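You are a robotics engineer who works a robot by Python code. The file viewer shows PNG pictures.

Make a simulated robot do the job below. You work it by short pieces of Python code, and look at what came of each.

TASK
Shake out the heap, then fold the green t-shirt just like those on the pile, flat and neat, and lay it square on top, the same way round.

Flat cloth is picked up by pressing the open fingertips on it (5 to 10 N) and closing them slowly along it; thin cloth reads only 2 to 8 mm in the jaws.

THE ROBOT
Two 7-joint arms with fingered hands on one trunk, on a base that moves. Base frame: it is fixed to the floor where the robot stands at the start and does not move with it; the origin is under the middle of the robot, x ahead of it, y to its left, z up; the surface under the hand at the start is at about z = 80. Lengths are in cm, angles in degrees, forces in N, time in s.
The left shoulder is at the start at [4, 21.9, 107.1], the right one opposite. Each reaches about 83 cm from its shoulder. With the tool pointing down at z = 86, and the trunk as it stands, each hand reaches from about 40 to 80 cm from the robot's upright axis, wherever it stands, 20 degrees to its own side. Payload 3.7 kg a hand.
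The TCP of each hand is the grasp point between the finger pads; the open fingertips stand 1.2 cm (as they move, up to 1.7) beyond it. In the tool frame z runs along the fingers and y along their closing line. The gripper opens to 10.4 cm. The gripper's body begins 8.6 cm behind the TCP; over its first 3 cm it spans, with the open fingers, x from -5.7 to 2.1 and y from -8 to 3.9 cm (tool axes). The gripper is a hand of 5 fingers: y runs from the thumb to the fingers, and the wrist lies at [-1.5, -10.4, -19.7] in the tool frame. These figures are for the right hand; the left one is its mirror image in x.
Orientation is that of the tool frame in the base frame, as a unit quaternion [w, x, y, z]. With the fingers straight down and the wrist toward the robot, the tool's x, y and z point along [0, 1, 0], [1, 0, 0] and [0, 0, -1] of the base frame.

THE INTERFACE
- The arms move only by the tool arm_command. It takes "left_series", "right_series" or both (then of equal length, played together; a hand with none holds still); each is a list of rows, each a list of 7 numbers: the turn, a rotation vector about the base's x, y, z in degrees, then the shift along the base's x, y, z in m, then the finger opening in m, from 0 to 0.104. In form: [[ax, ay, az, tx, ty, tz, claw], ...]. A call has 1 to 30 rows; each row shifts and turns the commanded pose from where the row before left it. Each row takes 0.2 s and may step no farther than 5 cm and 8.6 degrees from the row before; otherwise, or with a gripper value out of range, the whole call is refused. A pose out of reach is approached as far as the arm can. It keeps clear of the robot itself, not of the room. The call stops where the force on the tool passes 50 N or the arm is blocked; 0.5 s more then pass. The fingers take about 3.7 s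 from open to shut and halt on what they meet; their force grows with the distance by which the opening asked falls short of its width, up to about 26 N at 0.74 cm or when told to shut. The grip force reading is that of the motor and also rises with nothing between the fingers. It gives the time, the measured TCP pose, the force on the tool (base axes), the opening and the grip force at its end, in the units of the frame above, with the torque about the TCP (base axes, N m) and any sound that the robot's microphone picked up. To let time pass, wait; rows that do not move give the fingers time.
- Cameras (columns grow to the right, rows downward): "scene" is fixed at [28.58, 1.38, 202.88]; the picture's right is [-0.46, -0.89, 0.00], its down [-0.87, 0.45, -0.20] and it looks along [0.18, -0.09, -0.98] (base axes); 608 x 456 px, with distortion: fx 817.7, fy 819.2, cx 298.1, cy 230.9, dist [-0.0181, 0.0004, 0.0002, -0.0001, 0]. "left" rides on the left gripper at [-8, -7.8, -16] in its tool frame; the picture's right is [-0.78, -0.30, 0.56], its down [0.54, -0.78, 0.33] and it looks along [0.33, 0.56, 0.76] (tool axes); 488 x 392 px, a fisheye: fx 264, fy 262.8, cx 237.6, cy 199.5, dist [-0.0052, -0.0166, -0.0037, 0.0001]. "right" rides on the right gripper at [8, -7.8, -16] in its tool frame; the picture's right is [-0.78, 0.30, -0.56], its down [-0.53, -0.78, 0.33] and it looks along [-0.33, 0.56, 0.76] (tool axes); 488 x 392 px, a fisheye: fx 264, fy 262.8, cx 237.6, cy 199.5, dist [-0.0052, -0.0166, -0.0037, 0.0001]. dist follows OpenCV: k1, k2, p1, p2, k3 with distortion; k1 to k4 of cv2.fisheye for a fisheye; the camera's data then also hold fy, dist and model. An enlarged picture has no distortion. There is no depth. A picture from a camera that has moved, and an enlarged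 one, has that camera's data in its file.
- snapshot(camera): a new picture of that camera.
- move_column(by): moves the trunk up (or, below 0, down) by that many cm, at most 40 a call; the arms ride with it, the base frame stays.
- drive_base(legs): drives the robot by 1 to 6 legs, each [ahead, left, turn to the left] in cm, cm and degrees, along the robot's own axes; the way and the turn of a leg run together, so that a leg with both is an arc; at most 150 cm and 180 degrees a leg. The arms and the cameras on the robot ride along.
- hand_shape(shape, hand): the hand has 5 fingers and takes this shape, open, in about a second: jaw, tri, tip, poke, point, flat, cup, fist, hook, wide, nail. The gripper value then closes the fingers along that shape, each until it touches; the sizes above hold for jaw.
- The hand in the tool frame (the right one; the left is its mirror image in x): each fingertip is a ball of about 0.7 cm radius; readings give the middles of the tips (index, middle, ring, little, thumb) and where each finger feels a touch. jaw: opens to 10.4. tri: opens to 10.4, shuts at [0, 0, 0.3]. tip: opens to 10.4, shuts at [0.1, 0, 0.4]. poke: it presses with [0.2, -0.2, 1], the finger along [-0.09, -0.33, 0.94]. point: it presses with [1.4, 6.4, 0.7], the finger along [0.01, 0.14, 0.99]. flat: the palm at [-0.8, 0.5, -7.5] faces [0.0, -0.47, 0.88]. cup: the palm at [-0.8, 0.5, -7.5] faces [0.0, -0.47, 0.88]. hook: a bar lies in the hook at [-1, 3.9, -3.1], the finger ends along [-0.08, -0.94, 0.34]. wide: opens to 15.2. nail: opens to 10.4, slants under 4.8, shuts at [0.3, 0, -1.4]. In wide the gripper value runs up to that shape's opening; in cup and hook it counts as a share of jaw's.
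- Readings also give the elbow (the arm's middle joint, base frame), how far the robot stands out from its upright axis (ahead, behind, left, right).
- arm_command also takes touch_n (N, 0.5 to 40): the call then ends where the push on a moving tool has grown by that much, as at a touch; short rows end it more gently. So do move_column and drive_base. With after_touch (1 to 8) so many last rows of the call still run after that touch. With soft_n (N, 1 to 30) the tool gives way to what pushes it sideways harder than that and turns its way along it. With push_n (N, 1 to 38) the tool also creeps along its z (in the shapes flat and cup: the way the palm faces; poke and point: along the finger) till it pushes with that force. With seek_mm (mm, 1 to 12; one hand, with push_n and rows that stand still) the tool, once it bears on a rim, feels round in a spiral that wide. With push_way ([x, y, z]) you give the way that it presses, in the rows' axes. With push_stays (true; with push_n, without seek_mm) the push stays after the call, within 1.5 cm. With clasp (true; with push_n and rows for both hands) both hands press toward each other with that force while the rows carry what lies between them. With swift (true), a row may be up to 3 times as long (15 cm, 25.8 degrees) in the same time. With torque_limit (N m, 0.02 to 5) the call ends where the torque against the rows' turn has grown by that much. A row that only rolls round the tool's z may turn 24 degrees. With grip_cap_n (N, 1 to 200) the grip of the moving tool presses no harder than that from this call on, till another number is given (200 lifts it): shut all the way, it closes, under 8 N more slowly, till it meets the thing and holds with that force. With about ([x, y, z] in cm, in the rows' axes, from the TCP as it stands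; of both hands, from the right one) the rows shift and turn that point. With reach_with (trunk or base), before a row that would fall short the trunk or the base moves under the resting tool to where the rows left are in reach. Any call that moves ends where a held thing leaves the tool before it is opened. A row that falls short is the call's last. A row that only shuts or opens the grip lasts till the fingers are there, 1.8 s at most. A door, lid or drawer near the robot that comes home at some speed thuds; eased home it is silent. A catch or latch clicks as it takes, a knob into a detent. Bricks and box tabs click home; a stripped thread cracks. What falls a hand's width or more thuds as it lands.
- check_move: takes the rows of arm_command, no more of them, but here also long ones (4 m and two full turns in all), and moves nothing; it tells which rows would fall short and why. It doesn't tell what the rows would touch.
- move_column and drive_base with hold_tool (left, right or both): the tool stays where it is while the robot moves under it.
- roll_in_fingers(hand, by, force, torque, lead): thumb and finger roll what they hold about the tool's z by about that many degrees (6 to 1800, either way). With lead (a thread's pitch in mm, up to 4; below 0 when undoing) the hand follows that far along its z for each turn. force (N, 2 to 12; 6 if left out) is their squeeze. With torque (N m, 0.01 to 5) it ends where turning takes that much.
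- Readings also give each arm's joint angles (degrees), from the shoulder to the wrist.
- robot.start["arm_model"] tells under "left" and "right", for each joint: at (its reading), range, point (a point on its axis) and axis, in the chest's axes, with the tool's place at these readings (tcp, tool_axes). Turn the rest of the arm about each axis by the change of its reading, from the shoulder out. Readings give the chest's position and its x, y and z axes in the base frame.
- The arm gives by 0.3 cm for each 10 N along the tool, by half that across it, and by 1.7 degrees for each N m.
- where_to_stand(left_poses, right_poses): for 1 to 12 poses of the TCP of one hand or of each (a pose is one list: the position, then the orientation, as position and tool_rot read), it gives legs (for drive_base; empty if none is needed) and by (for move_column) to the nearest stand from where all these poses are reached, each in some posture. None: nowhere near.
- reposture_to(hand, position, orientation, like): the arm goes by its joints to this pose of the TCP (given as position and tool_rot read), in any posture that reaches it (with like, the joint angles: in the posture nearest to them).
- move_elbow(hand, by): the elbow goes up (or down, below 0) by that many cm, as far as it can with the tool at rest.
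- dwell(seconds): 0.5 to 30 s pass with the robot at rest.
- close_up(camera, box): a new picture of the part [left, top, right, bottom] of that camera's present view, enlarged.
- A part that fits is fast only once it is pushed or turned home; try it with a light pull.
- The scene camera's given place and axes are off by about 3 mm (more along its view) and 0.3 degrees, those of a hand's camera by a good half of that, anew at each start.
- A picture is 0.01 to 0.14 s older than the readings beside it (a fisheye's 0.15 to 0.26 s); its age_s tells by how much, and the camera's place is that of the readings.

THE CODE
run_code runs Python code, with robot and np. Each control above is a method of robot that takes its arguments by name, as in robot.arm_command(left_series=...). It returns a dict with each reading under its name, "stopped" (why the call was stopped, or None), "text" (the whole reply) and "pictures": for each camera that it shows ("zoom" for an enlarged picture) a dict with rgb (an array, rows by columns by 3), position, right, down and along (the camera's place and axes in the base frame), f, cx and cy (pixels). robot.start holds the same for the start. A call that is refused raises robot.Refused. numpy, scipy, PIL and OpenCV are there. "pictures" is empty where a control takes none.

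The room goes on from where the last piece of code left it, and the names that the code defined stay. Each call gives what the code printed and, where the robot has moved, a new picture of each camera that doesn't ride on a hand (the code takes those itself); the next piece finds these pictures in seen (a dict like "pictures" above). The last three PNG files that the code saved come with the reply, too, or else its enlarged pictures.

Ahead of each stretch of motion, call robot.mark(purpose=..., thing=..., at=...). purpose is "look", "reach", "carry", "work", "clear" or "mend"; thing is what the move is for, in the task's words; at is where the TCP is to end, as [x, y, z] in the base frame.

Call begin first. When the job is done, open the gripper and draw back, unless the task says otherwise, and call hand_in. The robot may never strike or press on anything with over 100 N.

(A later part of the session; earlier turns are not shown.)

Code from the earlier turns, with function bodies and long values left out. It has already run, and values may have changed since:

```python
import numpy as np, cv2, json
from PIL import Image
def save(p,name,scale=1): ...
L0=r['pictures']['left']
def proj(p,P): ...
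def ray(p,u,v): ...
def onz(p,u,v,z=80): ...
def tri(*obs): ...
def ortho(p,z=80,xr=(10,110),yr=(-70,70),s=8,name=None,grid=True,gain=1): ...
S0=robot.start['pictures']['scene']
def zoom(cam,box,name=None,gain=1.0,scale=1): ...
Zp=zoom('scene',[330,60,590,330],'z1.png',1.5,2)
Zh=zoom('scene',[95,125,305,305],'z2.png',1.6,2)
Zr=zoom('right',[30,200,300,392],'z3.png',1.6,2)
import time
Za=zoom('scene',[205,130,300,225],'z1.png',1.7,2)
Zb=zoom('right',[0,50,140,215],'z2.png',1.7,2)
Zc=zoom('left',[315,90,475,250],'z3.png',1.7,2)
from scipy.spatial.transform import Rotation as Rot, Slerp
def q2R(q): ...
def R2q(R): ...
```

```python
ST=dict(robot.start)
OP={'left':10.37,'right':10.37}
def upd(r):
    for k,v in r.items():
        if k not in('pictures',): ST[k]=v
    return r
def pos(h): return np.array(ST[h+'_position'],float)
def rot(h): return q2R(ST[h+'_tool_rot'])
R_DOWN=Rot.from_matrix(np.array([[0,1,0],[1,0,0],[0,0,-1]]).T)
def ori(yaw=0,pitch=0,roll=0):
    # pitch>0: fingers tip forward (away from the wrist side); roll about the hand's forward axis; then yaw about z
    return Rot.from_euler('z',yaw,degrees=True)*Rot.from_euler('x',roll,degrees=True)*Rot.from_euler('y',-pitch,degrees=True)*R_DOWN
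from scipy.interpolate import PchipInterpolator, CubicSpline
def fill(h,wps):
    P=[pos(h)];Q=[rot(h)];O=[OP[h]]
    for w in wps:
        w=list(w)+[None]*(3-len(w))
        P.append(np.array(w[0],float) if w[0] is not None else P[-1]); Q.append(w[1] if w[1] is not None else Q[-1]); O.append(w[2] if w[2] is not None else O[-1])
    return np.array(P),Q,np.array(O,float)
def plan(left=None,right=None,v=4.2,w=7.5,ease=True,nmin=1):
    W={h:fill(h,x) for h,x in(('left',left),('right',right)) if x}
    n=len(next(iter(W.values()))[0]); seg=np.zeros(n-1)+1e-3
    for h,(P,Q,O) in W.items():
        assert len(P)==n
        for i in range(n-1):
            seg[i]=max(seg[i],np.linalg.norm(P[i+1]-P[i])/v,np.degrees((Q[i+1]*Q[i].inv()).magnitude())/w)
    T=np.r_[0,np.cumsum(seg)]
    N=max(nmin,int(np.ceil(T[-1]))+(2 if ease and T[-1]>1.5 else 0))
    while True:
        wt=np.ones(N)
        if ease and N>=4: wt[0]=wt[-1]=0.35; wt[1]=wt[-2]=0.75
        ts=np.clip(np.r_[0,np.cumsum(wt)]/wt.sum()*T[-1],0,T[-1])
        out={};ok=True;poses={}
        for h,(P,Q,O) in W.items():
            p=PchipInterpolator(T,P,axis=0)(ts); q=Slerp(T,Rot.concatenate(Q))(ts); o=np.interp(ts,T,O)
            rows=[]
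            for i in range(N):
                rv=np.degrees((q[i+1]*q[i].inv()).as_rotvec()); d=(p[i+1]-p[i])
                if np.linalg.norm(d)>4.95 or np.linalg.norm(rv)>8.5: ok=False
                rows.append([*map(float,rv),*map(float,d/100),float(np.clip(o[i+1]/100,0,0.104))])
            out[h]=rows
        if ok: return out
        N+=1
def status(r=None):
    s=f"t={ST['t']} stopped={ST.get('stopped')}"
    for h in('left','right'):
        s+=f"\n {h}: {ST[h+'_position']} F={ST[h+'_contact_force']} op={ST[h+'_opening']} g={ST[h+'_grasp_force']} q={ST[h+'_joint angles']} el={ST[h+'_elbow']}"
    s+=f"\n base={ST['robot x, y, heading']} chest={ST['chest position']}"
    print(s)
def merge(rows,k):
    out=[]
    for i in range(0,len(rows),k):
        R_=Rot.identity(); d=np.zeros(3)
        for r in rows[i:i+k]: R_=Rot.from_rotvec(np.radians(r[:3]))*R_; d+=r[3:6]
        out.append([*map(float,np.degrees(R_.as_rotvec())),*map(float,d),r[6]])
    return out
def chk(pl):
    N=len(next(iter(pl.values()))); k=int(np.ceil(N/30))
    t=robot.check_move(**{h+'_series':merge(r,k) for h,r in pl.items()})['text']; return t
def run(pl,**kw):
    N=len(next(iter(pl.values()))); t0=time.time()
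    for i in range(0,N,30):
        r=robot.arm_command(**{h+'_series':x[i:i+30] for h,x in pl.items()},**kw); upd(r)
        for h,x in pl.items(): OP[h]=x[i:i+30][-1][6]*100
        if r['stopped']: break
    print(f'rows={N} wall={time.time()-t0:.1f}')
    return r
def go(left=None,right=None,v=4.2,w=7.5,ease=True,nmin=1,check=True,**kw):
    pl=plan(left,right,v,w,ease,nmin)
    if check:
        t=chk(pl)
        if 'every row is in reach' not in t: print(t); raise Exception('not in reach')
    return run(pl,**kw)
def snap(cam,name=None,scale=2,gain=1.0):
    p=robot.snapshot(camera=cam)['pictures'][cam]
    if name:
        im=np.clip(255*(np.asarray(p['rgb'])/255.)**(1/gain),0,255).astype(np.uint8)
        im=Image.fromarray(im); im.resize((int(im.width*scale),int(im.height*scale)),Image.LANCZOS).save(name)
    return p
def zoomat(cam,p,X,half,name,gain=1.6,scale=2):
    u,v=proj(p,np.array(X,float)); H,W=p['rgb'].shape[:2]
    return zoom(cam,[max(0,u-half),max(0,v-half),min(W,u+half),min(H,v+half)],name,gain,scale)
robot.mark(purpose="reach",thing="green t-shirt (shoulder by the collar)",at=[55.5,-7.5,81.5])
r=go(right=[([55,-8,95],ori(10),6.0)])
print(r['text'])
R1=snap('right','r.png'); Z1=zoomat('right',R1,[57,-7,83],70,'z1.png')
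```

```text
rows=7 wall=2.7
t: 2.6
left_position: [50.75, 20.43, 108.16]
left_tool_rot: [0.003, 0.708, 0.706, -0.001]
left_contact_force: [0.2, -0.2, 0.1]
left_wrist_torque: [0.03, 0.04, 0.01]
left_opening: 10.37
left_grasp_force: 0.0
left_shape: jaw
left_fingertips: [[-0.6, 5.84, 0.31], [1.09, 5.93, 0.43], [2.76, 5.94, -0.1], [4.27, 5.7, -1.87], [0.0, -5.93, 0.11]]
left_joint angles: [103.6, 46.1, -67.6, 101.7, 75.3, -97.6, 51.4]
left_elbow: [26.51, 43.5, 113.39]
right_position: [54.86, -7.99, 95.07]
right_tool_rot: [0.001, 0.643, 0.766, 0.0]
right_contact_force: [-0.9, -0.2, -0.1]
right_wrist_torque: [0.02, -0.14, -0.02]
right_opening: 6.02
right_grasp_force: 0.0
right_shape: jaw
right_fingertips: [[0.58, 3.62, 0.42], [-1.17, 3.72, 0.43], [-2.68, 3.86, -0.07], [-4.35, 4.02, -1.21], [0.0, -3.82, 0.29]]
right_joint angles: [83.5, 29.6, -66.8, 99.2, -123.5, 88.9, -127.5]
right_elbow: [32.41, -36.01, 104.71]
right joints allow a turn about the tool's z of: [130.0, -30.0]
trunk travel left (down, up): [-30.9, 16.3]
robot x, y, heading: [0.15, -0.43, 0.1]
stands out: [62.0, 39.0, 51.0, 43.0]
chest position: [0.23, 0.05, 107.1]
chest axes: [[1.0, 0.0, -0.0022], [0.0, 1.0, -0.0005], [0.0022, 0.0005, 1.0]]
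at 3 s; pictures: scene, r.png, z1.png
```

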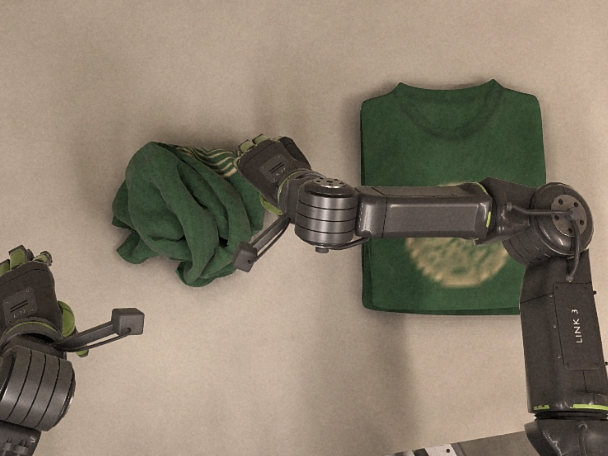

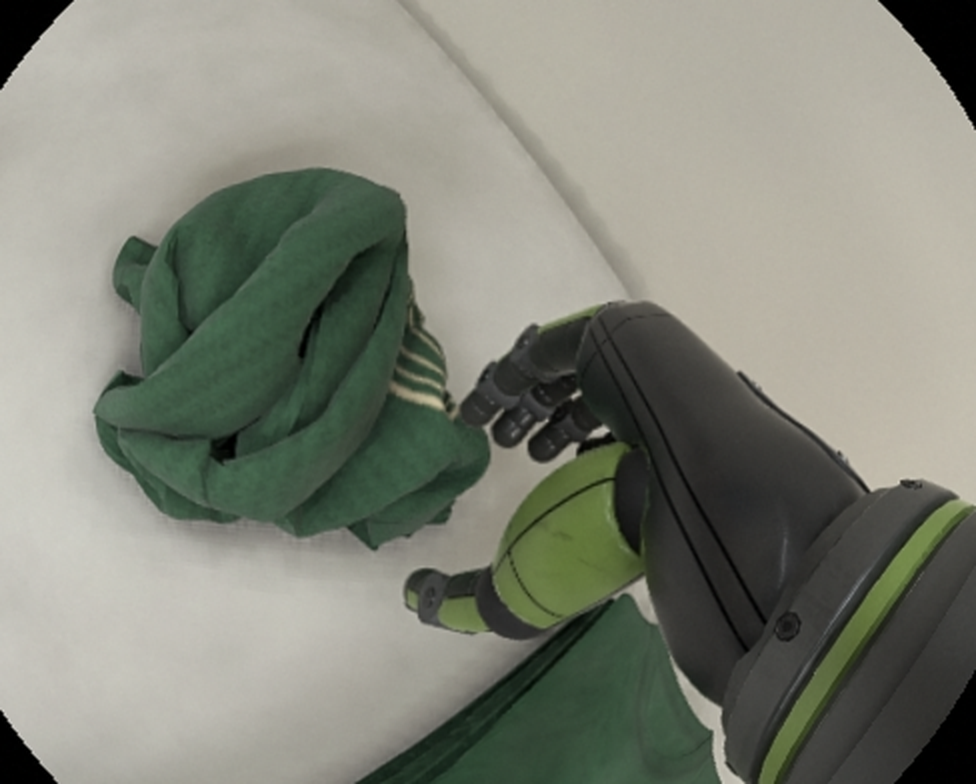

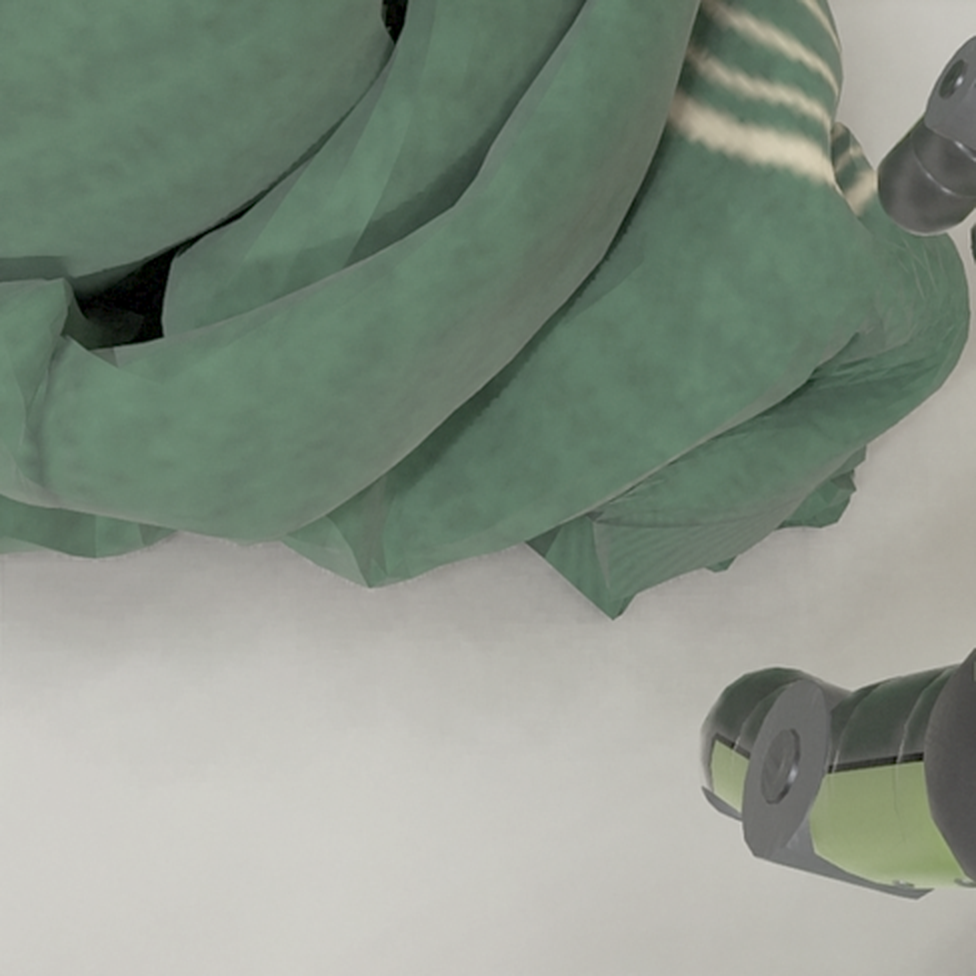

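```python
print('seam pt',tri((Z1,375/2,585/2),(Zb,640/2,848/2),(Zh,920/2,528/2),(Zc,667/2,553/2)))
print('corner',tri((Za,880/2,700/2),(Zb,785/2,866/2),(Zc,728/2,460/2),(Z1,612/2,617/2)))
print('band in',tri((Za,745/2,690/2),(Zb,750/2,820/2),(Z1,595/2,518/2)))
print('roll pt',tri((Z1,283/2,540/2),(Zb,543/2,822/2),(Zh,865/2,580/2),(Zc,650/2,570/2)))
print('print tip',tri((Za,510/2,330/2),(Zb,808/2,665/2),(Zc,548/2,295/2),(Z1,832/2,178/2)))
Zp2=zoom('scene',[345,60,565,225],'z2.png',1.6,2)
S1=snap('scene')
Zr2=zoom('right',[160,280,380,392],'z3.png',1.7,2)
```

```text
seam pt (array([53.14, -5.94, 82.44]), array([0.12, 0.36, 0.7 , 0.32]))
corner (array([ 55.77, -10.48,  80.84]), array([0.65, 0.49, 0.41, 0.04]))
band in (array([56.72, -8.43, 82.08]), array([0.54, 0.21, 0.34]))
roll pt (array([51.91, -3.79, 85.52]), array([0.3 , 0.44, 0.82, 0.31]))
print tip (array([61.63, -7.25, 88.88]), array([0.5 , 0.31, 0.36, 0.11]))
at 3 s; pictures: z2.png, z3.png
```

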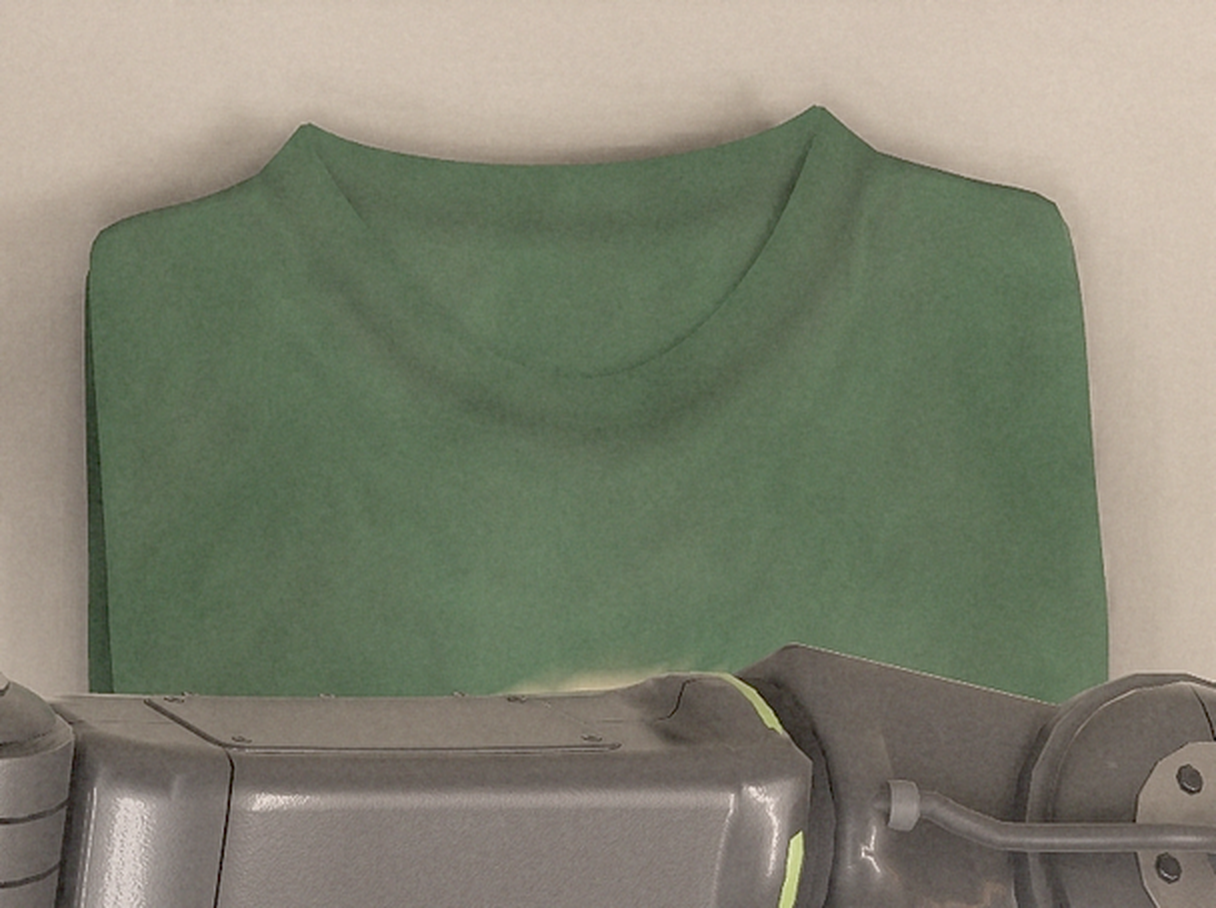

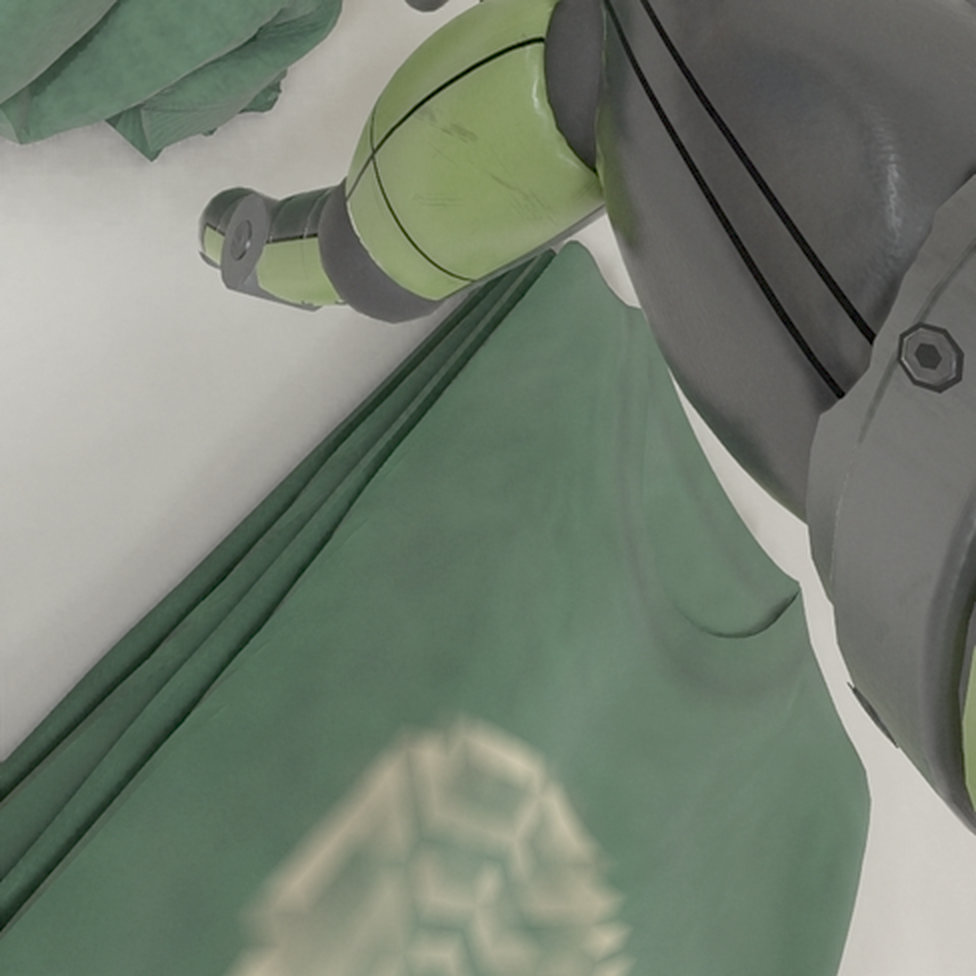

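```python
go(right=[([54,-6.5,88],ori(0),5.5),([54,-6.5,83.5],ori(0),5.5)],v=3.5)
status()
r=run({'right':[[0,0,0,0,0,-0.005,0.055]]*7},touch_n=4)
print(r['text'])
R2=snap('right','r.png'); Z2=zoomat('right',R2,pos('right'),90,'z1.png')
```

```text
rows=6 wall=20.5
t=4.1 stopped=None
 left: [50.74, 20.43, 108.17] F=[0.0, -0.3, 0.2] op=10.37 g=0.0 q=[103.7, 46.1, -67.6, 101.7, 75.3, -97.6, 51.4] el=[26.51, 43.5, 113.39]
 right: [53.98, -6.47, 83.55] F=[-0.7, -0.2, 1.5] op=5.45 g=0.2 q=[72.7, 27.2, -74.7, 101.0, -138.5, 86.4, -111.6] el=[31.88, -34.71, 99.0]
 base=[0.15, -0.43, 0.1] chest=[0.21, 0.06, 107.08]
rows=7 wall=71.4
t: 6.0
left_position: [50.75, 20.43, 108.15]
left_tool_rot: [0.003, 0.709, 0.705, -0.001]
left_contact_force: [0.0, -0.3, 0.3]
left_wrist_torque: [0.04, 0.02, 0.02]
left_opening: 10.37
left_grasp_force: 0.0
left_shape: jaw
left_fingertips: [[-0.6, 5.84, 0.31], [1.09, 5.93, 0.43], [2.76, 5.94, -0.1], [4.27, 5.7, -1.87], [0.0, -5.93, 0.11]]
left_joint angles: [103.6, 46.1, -67.7, 101.6, 75.3, -97.6, 51.3]
left_elbow: [26.51, 43.5, 113.39]
right_position: [54.08, -6.49, 81.95]
right_tool_rot: [0.005, 0.708, 0.706, 0.001]
right_contact_force: [-1.2, -0.1, 3.9]
right_wrist_torque: [-0.04, -0.19, -0.02]
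right_opening: 5.49
right_grasp_force: 0.1
right_shape: jaw
right_fingertips: [[0.63, 3.42, 0.4], [-1.17, 3.39, 0.42], [-2.71, 3.51, 0.0], [-4.27, 3.71, -1.12], [0.02, -3.45, 0.29]]
right_joint angles: [71.3, 27.2, -76.1, 100.7, -140.9, 84.9, -110.3]
right_elbow: [31.69, -34.69, 98.2]
right joints allow a turn about the tool's z of: [130.0, -50.0]
trunk travel left (down, up): [-30.9, 16.3]
robot x, y, heading: [0.15, -0.43, 0.1]
stands out: [61.0, 39.0, 51.0, 41.0]
chest position: [0.19, 0.07, 107.05]
chest axes: [[1.0, 0.0, -0.0017], [0.0, 1.0, -0.0007], [0.0017, 0.0007, 1.0]]
stopped in row 6 (right hand): the force on the tool changed by as much as was asked; the commanded pose now lies on the row's line, as far along as the tool got
at 7 s; pictures: scene, r.png, z1.png
```

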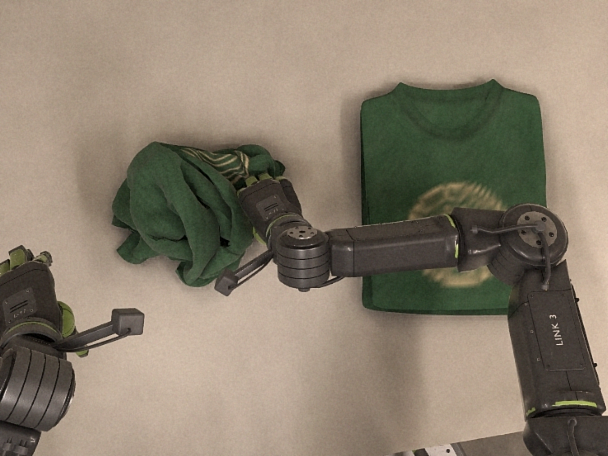

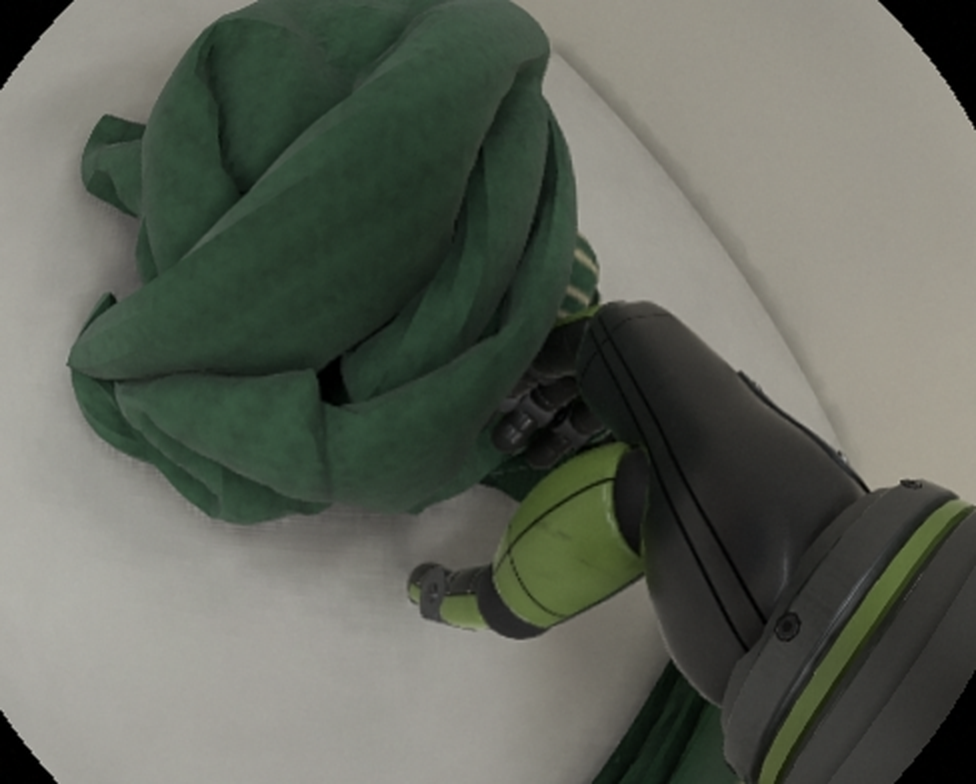

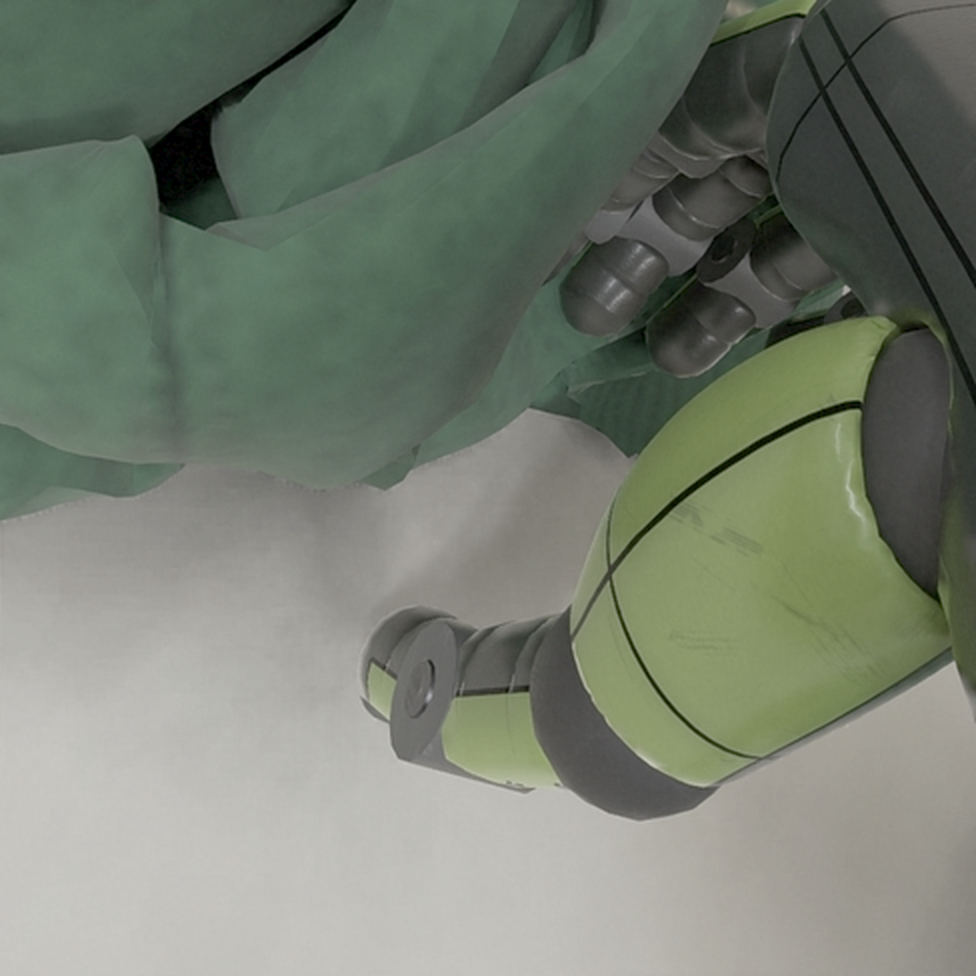

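```python
def still(h,ops): return {h:[[0,0,0,0,0,0,o/100] for o in ops]}
r=run(still('right',[5.5,5.5,4.8,4.1,3.4,2.7,2.0,1.3,0.6,0,0]),push_n=6)
print(r['text'])
R2=snap('right'); Z2=zoomat('right',R2,pos('right'),70,'z1.png')
```

```text
rows=11 wall=125.9
t: 10.9
left_position: [50.74, 20.46, 108.15]
left_tool_rot: [0.003, 0.708, 0.706, -0.001]
left_contact_force: [-0.1, 0.1, 0.2]
left_mean force: [-0.18, -0.2, 0.26]
left_wrist_torque: [-0.01, 0.0, -0.01]
left_opening: 10.37
left_grasp_force: 0.1
left_shape: jaw
left_fingertips: [[-0.6, 5.84, 0.31], [1.09, 5.93, 0.43], [2.76, 5.94, -0.1], [4.27, 5.7, -1.87], [0.0, -5.93, 0.11]]
left_joint angles: [103.6, 46.1, -67.7, 101.6, 75.3, -97.6, 51.3]
left_elbow: [26.51, 43.5, 113.39]
right_position: [54.04, -6.42, 81.22]
right_tool_rot: [0.001, 0.708, 0.707, 0.001]
right_contact_force: [-0.7, 1.3, 5.1]
right_mean force: [0.06, 0.1, 3.98]
right_wrist_torque: [0.0, -0.08, -0.02]
right_opening: 0.29
right_grasp_force: 25.6
right_shape: jaw
right_fingertips: [[0.58, 0.49, 0.37], [-1.19, 0.62, 0.1], [-2.71, 0.41, 0.01], [-4.18, 0.53, -1.23], [-0.2, 1.02, -0.56]]
right_joint angles: [70.6, 27.3, -76.4, 100.4, -141.1, 83.9, -110.2]
right_elbow: [31.6, -34.69, 97.89]
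right joints allow a turn about the tool's z of: [130.0, -50.0]
trunk travel left (down, up): [-30.9, 16.3]
robot x, y, heading: [0.15, -0.43, 0.1]
stands out: [59.0, 39.0, 51.0, 41.0]
chest position: [0.18, 0.09, 107.05]
chest axes: [[1.0, 0.0002, -0.0016], [-0.0002, 1.0, -0.0009], [0.0016, 0.0009, 1.0]]
at 12 s; pictures: scene, z1.png
```

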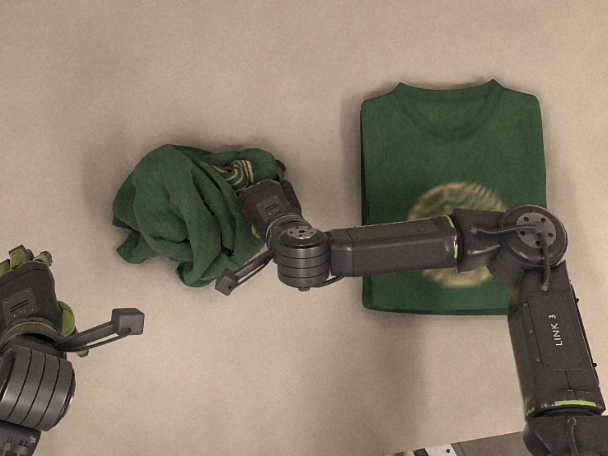

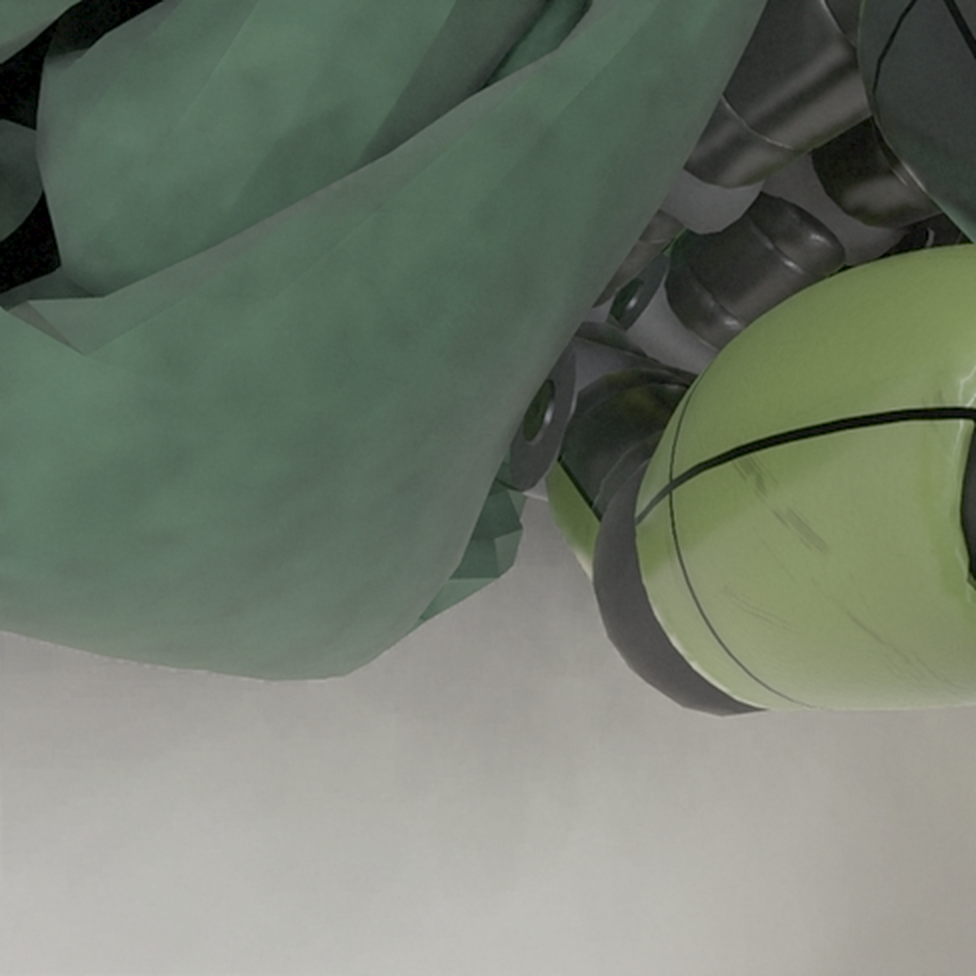

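```python
robot.mark(purpose="work",thing="green t-shirt (lift the heap to shake it out)",at=[55,0,155])
r=go(right=[([54,-6.4,86],ori(0),0),([54.5,-5,97],ori(0,8),0)],v=3.5)
status(); print(ST['right_fingertips'])
R2=snap('right','r.png'); L2=snap('left'); Z2=zoomat('right',R2,pos('right'),70,'z1.png')
```

```text
rows=7 wall=29.5
t=12.5 stopped=stopped in row 3 (right hand): the held thing left the tool; the commanded pose is now the measured one
 left: [50.73, 20.45, 108.18] F=[-0.4, 0.3, 0.3] op=10.37 g=0.1 q=[103.7, 46.1, -67.6, 101.7, 75.3, -97.6, 51.4] el=[26.51, 43.5, 113.39]
 right: [53.95, -6.44, 85.27] F=[-0.7, 0.1, -0.5] op=0.0 g=25.6 q=[74.7, 27.1, -74.3, 101.6, -136.8, 88.0, -111.1] el=[32.21, -34.7, 100.0]
 base=[0.15, -0.43, 0.1] chest=[0.22, 0.07, 107.05]
[[0.77, -0.06, 0.1], [-1.24, 0.39, 0.25], [-2.74, -0.02, 0.05], [-4.4, 0.3, -1.17], [0.01, 1.09, -0.5]]
at 13 s; pictures: scene, r.png, z1.png
```

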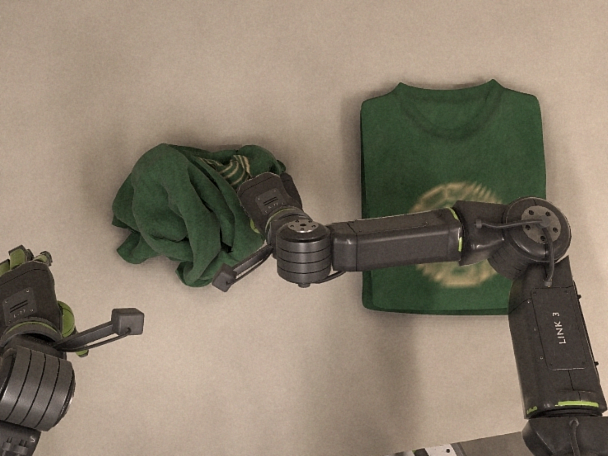

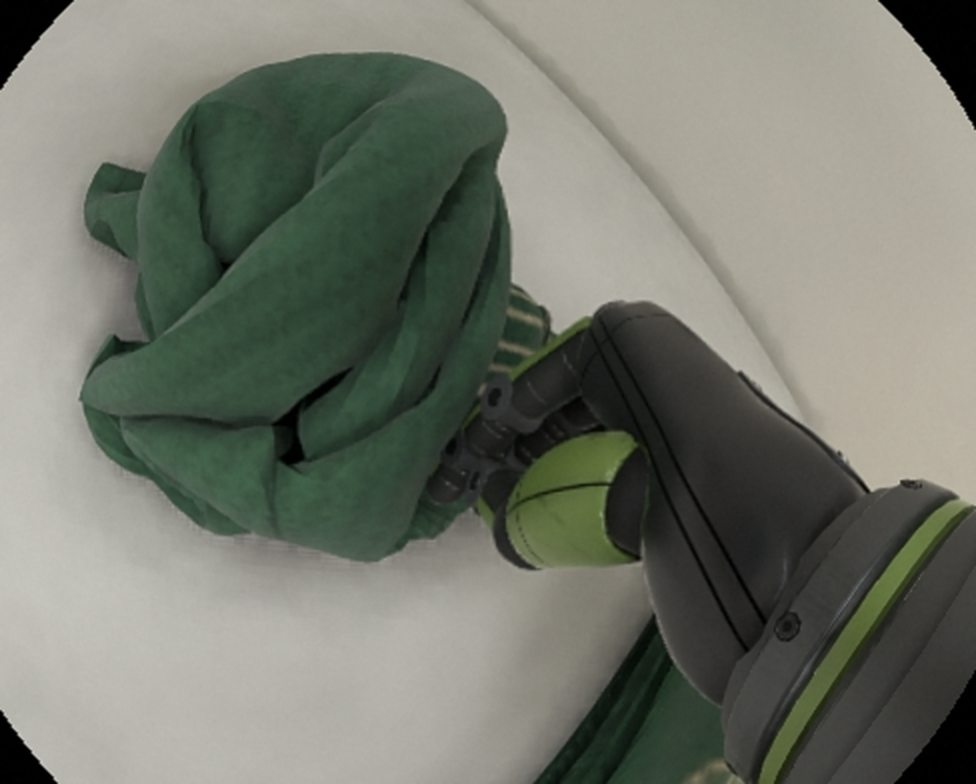

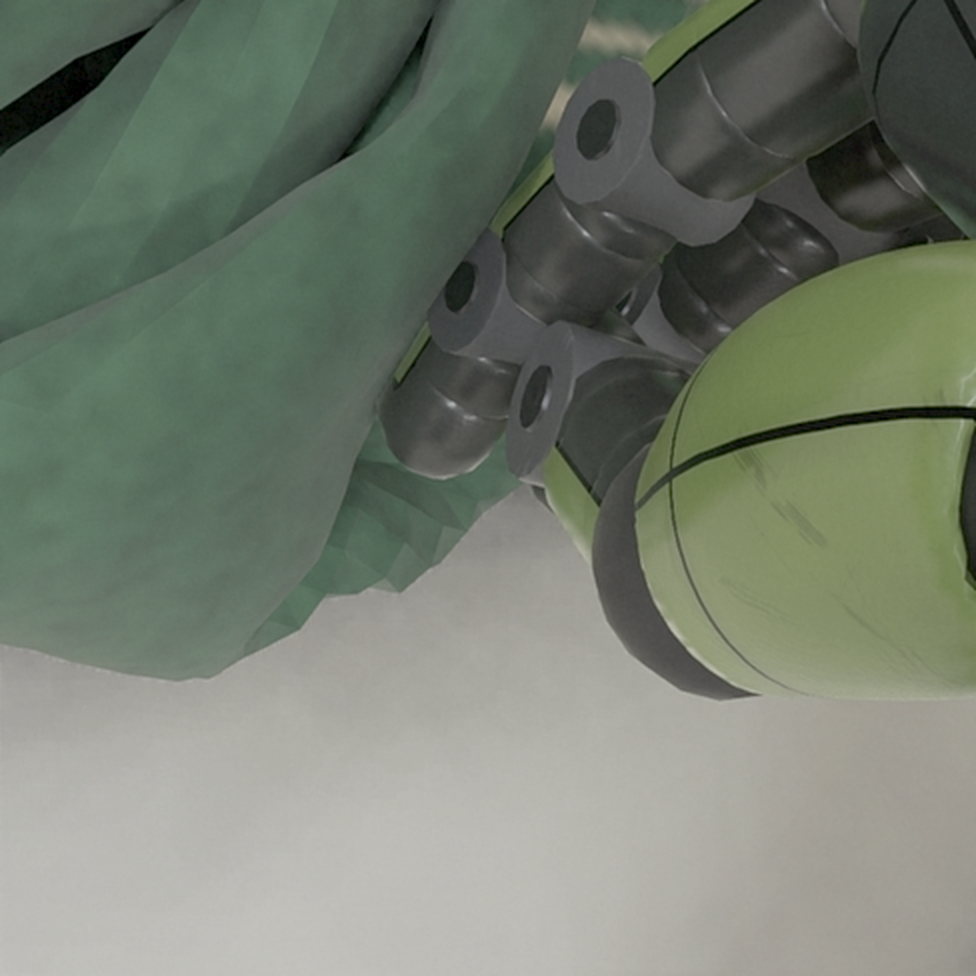

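```python
robot.mark(purpose="mend",thing="green t-shirt (regrip at the collar)",at=[56,-9,93])
r=go(right=[([54.5,-7.5,90],ori(0),3),([56,-9,93],ori(0),7)],v=2)
status(); print(ST['right_fingertips'])
R2=snap('right','r.png'); L2=snap('left'); Z2=zoomat('right',R2,[58,-7,83],60,'z1.png'); Z3=zoomat('left',L2,[58,-7,83],50,'z2.png')
```

```text
rows=7 wall=20.2
t=14.8 stopped=None
 left: [50.76, 20.43, 108.16] F=[-0.6, -0.2, 0.4] op=10.37 g=0.0 q=[103.7, 46.1, -67.6, 101.7, 75.3, -97.6, 51.4] el=[26.51, 43.5, 113.39]
 right: [56.06, -9.04, 93.02] F=[-0.6, -0.3, -0.3] op=7.03 g=0.1 q=[82.8, 28.7, -69.6, 97.5, -128.2, 91.1, -118.3] el=[32.59, -35.49, 104.21]
 base=[0.15, -0.43, 0.1] chest=[0.24, 0.05, 107.07]
[[0.58, 4.23, 0.4], [-1.04, 4.2, 0.43], [-2.78, 4.24, 0.04], [-4.27, 4.31, -1.18], [-0.07, -4.25, 0.32]]
at 15 s; pictures: scene, r.png, z1.png, z2.png
```

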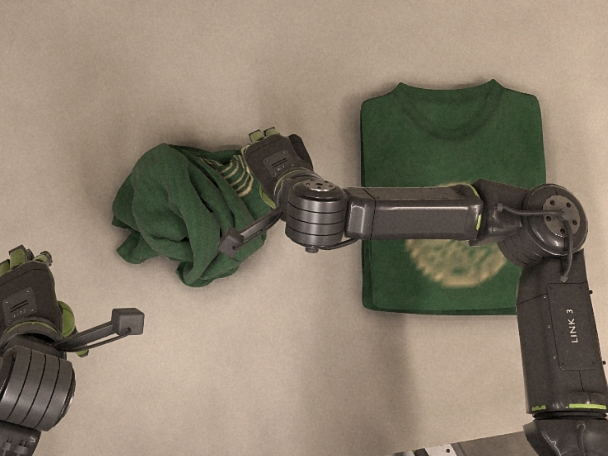

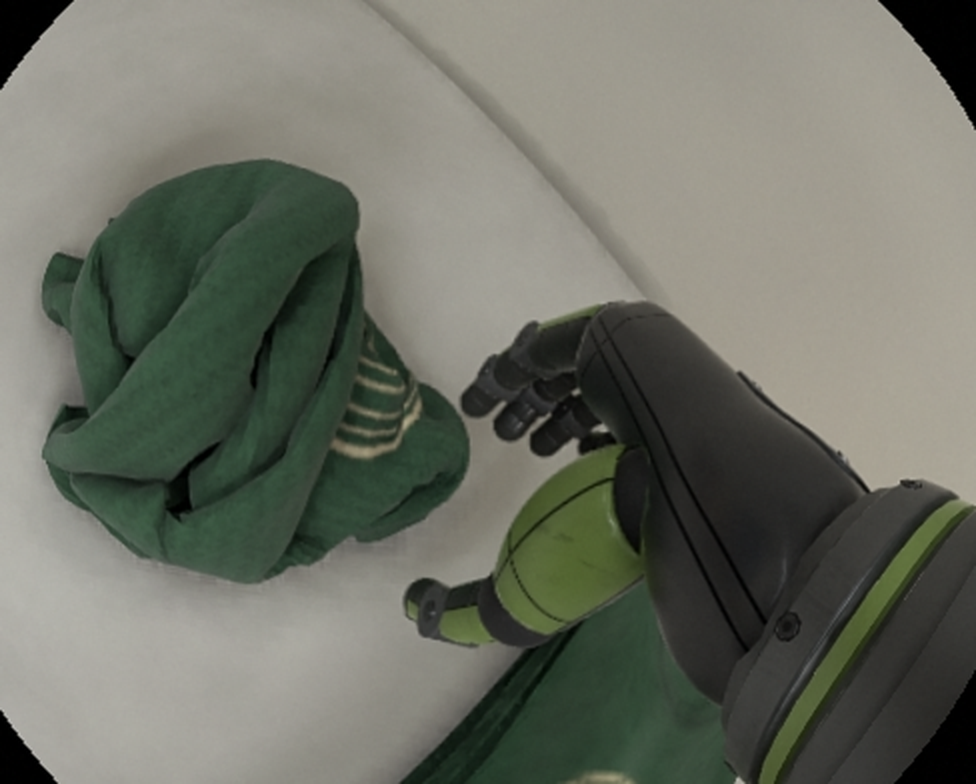

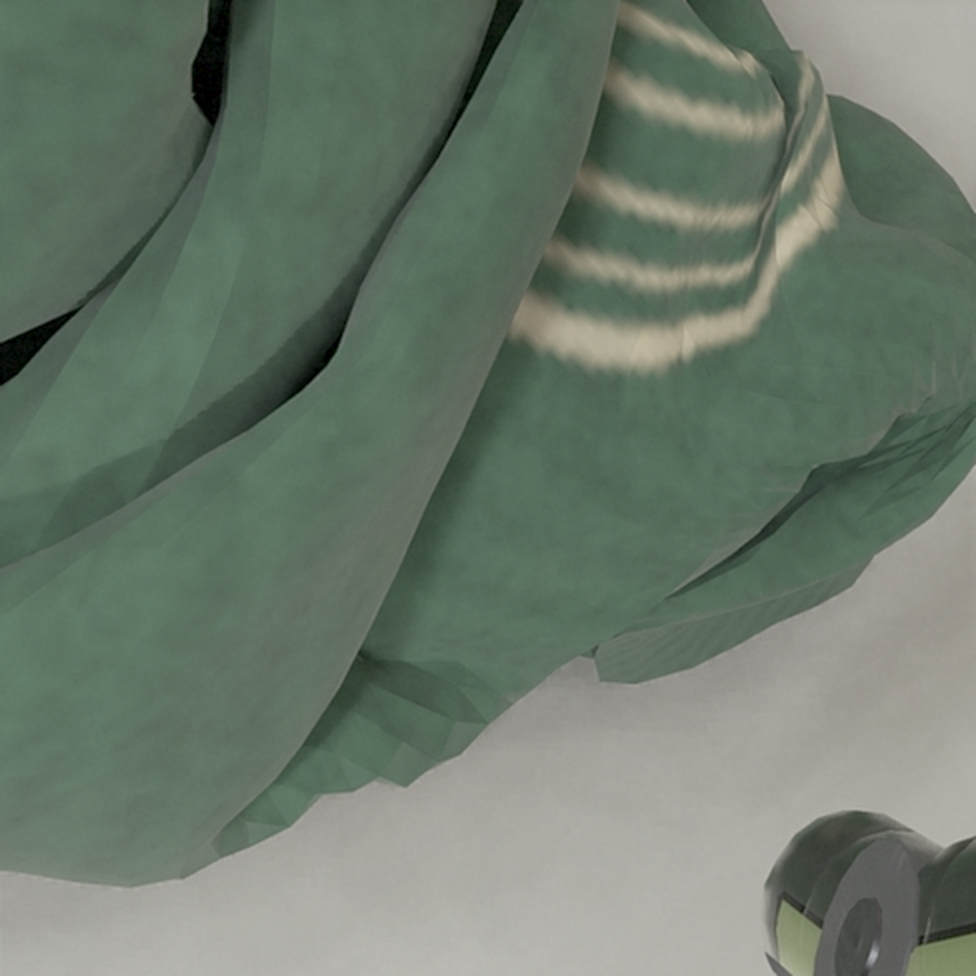

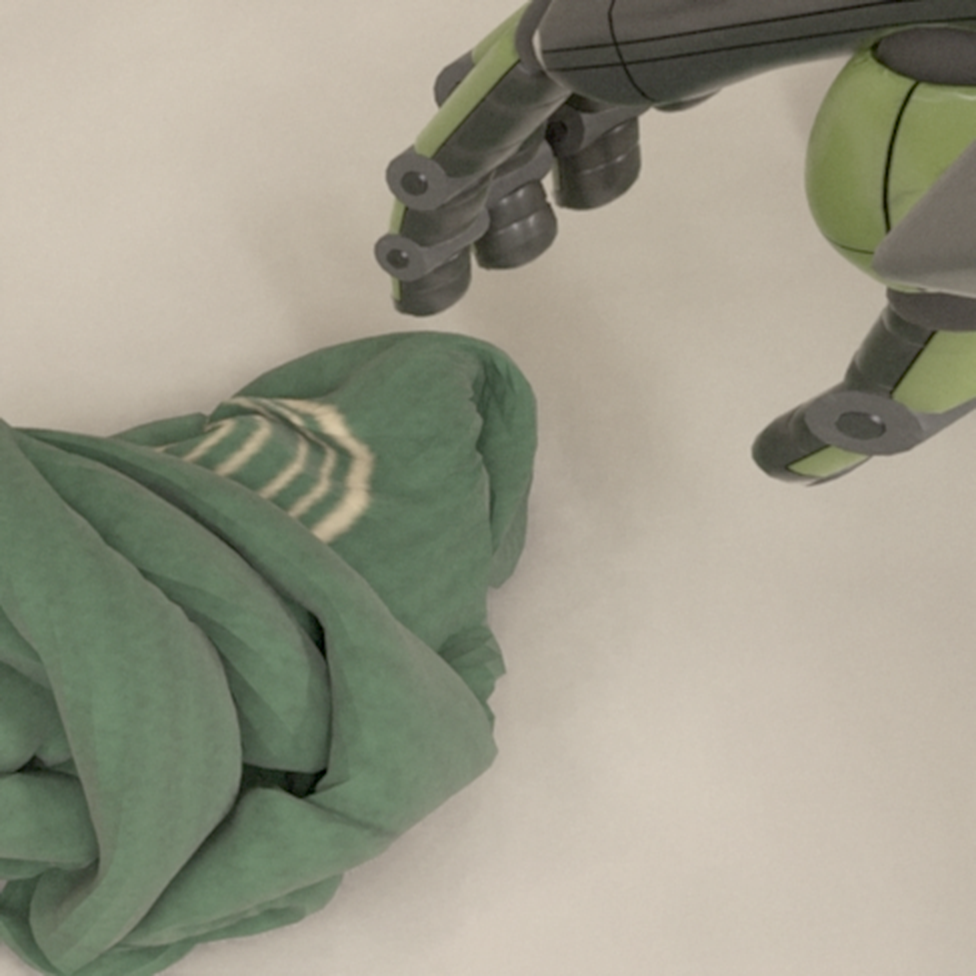

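```python
print('crinkle',tri((Z2,405/2,785/2),(Z3,505/2,672/2)))
print('crinkle2',tri((Z2,362/2,657/2),(Z3,440/2,655/2)))
print('collar end',tri((Z2,600/2,680/2),(Z3,494/2,587/2)))
print('print',tri((Z2,515/2,330/2),(Z3,328/2,540/2)))
print('print2',tri((Z2,755/2,320/2),(Z3,372/2,460/2)))
print('crease',tri((Z2,812/2,470/2),(Z3,490/2,480/2)))
print('crease2',tri((Z2,935/2,400/2),(Z3,480/2,365/2)))
print('roll',tri((Z2,185/2,877/2),(Z3,496/2,750/2)))
```

```text
crinkle (array([52.86, -7.28, 83.07]), array([0.2, 0.2]))
crinkle2 (array([53.53, -5.5 , 85.5 ]), array([0.19, 0.19]))
collar end (array([55.41, -9.31, 82.49]), array([0.15, 0.15]))
print (array([56.93, -4.64, 88.77]), array([0.06, 0.06]))
print2 (array([58.8 , -7.37, 88.15]), array([0.19, 0.19]))
crease (array([56.71, -8.47, 88.7 ]), array([0.63, 0.63]))
crease2 (array([58.39, -9.37, 90.24]), array([0.09, 0.09]))
roll (array([50.82, -5.23, 83.67]), array([0.17, 0.17]))
at 15 s; pictures: none, as the robot has not moved
```

```python
go(right=[([56.3,-8,89],ori(0),7.3),([56.3,-8,82.6],ori(0),7.3)],v=3.0)
status()
r=run(still('right',[7.3,7.3,6.6,5.9,5.2,4.5,3.8,3.1,2.4,1.7,1.0,0.3,0,0]),push_n=5)
status(); print(ST['right_fingertips'])
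R2=snap('right'); L2=snap('left'); Z2=zoomat('right',R2,pos('right'),70,'z1.png'); Z3=zoomat('left',L2,pos('right'),40,'z2.png')
```

```text
rows=6 wall=24.6
t=16.3 stopped=None
 left: [50.74, 20.42, 108.17] F=[-0.4, 0.1, 0.4] op=10.37 g=0.1 q=[103.6, 46.1, -67.6, 101.7, 75.3, -97.6, 51.4] el=[26.51, 43.5, 113.39]
 right: [56.26, -7.96, 82.68] F=[0.3, -0.3, 2.7] op=7.44 g=0.0 q=[72.5, 28.1, -75.0, 96.6, -138.5, 82.0, -114.9] el=[31.69, -35.11, 98.9]
 base=[0.15, -0.43, 0.1] chest=[0.22, 0.06, 107.09]
rows=14 wall=278.0
t=23.4 stopped=None
 left: [50.74, 20.45, 108.17] F=[-0.2, 0.1, 0.4] op=10.37 g=0.0 q=[103.6, 46.1, -67.7, 101.7, 75.3, -97.6, 51.4] el=[26.51, 43.5, 113.39]
 right: [56.32, -7.95, 81.96] F=[0.9, -0.5, 5.5] op=1.27 g=26.0 q=[71.8, 28.1, -75.5, 96.2, -139.2, 81.1, -114.7] el=[31.61, -35.1, 98.6]
 base=[0.15, -0.43, 0.1] chest=[0.2, 0.07, 107.09]
[[0.73, 1.44, 0.37], [-1.11, 1.54, 0.27], [-2.77, 1.03, 0.06], [-4.37, 1.23, -1.21], [0.15, -0.69, 0.08]]
at 23 s; pictures: scene, z1.png, z2.png
```

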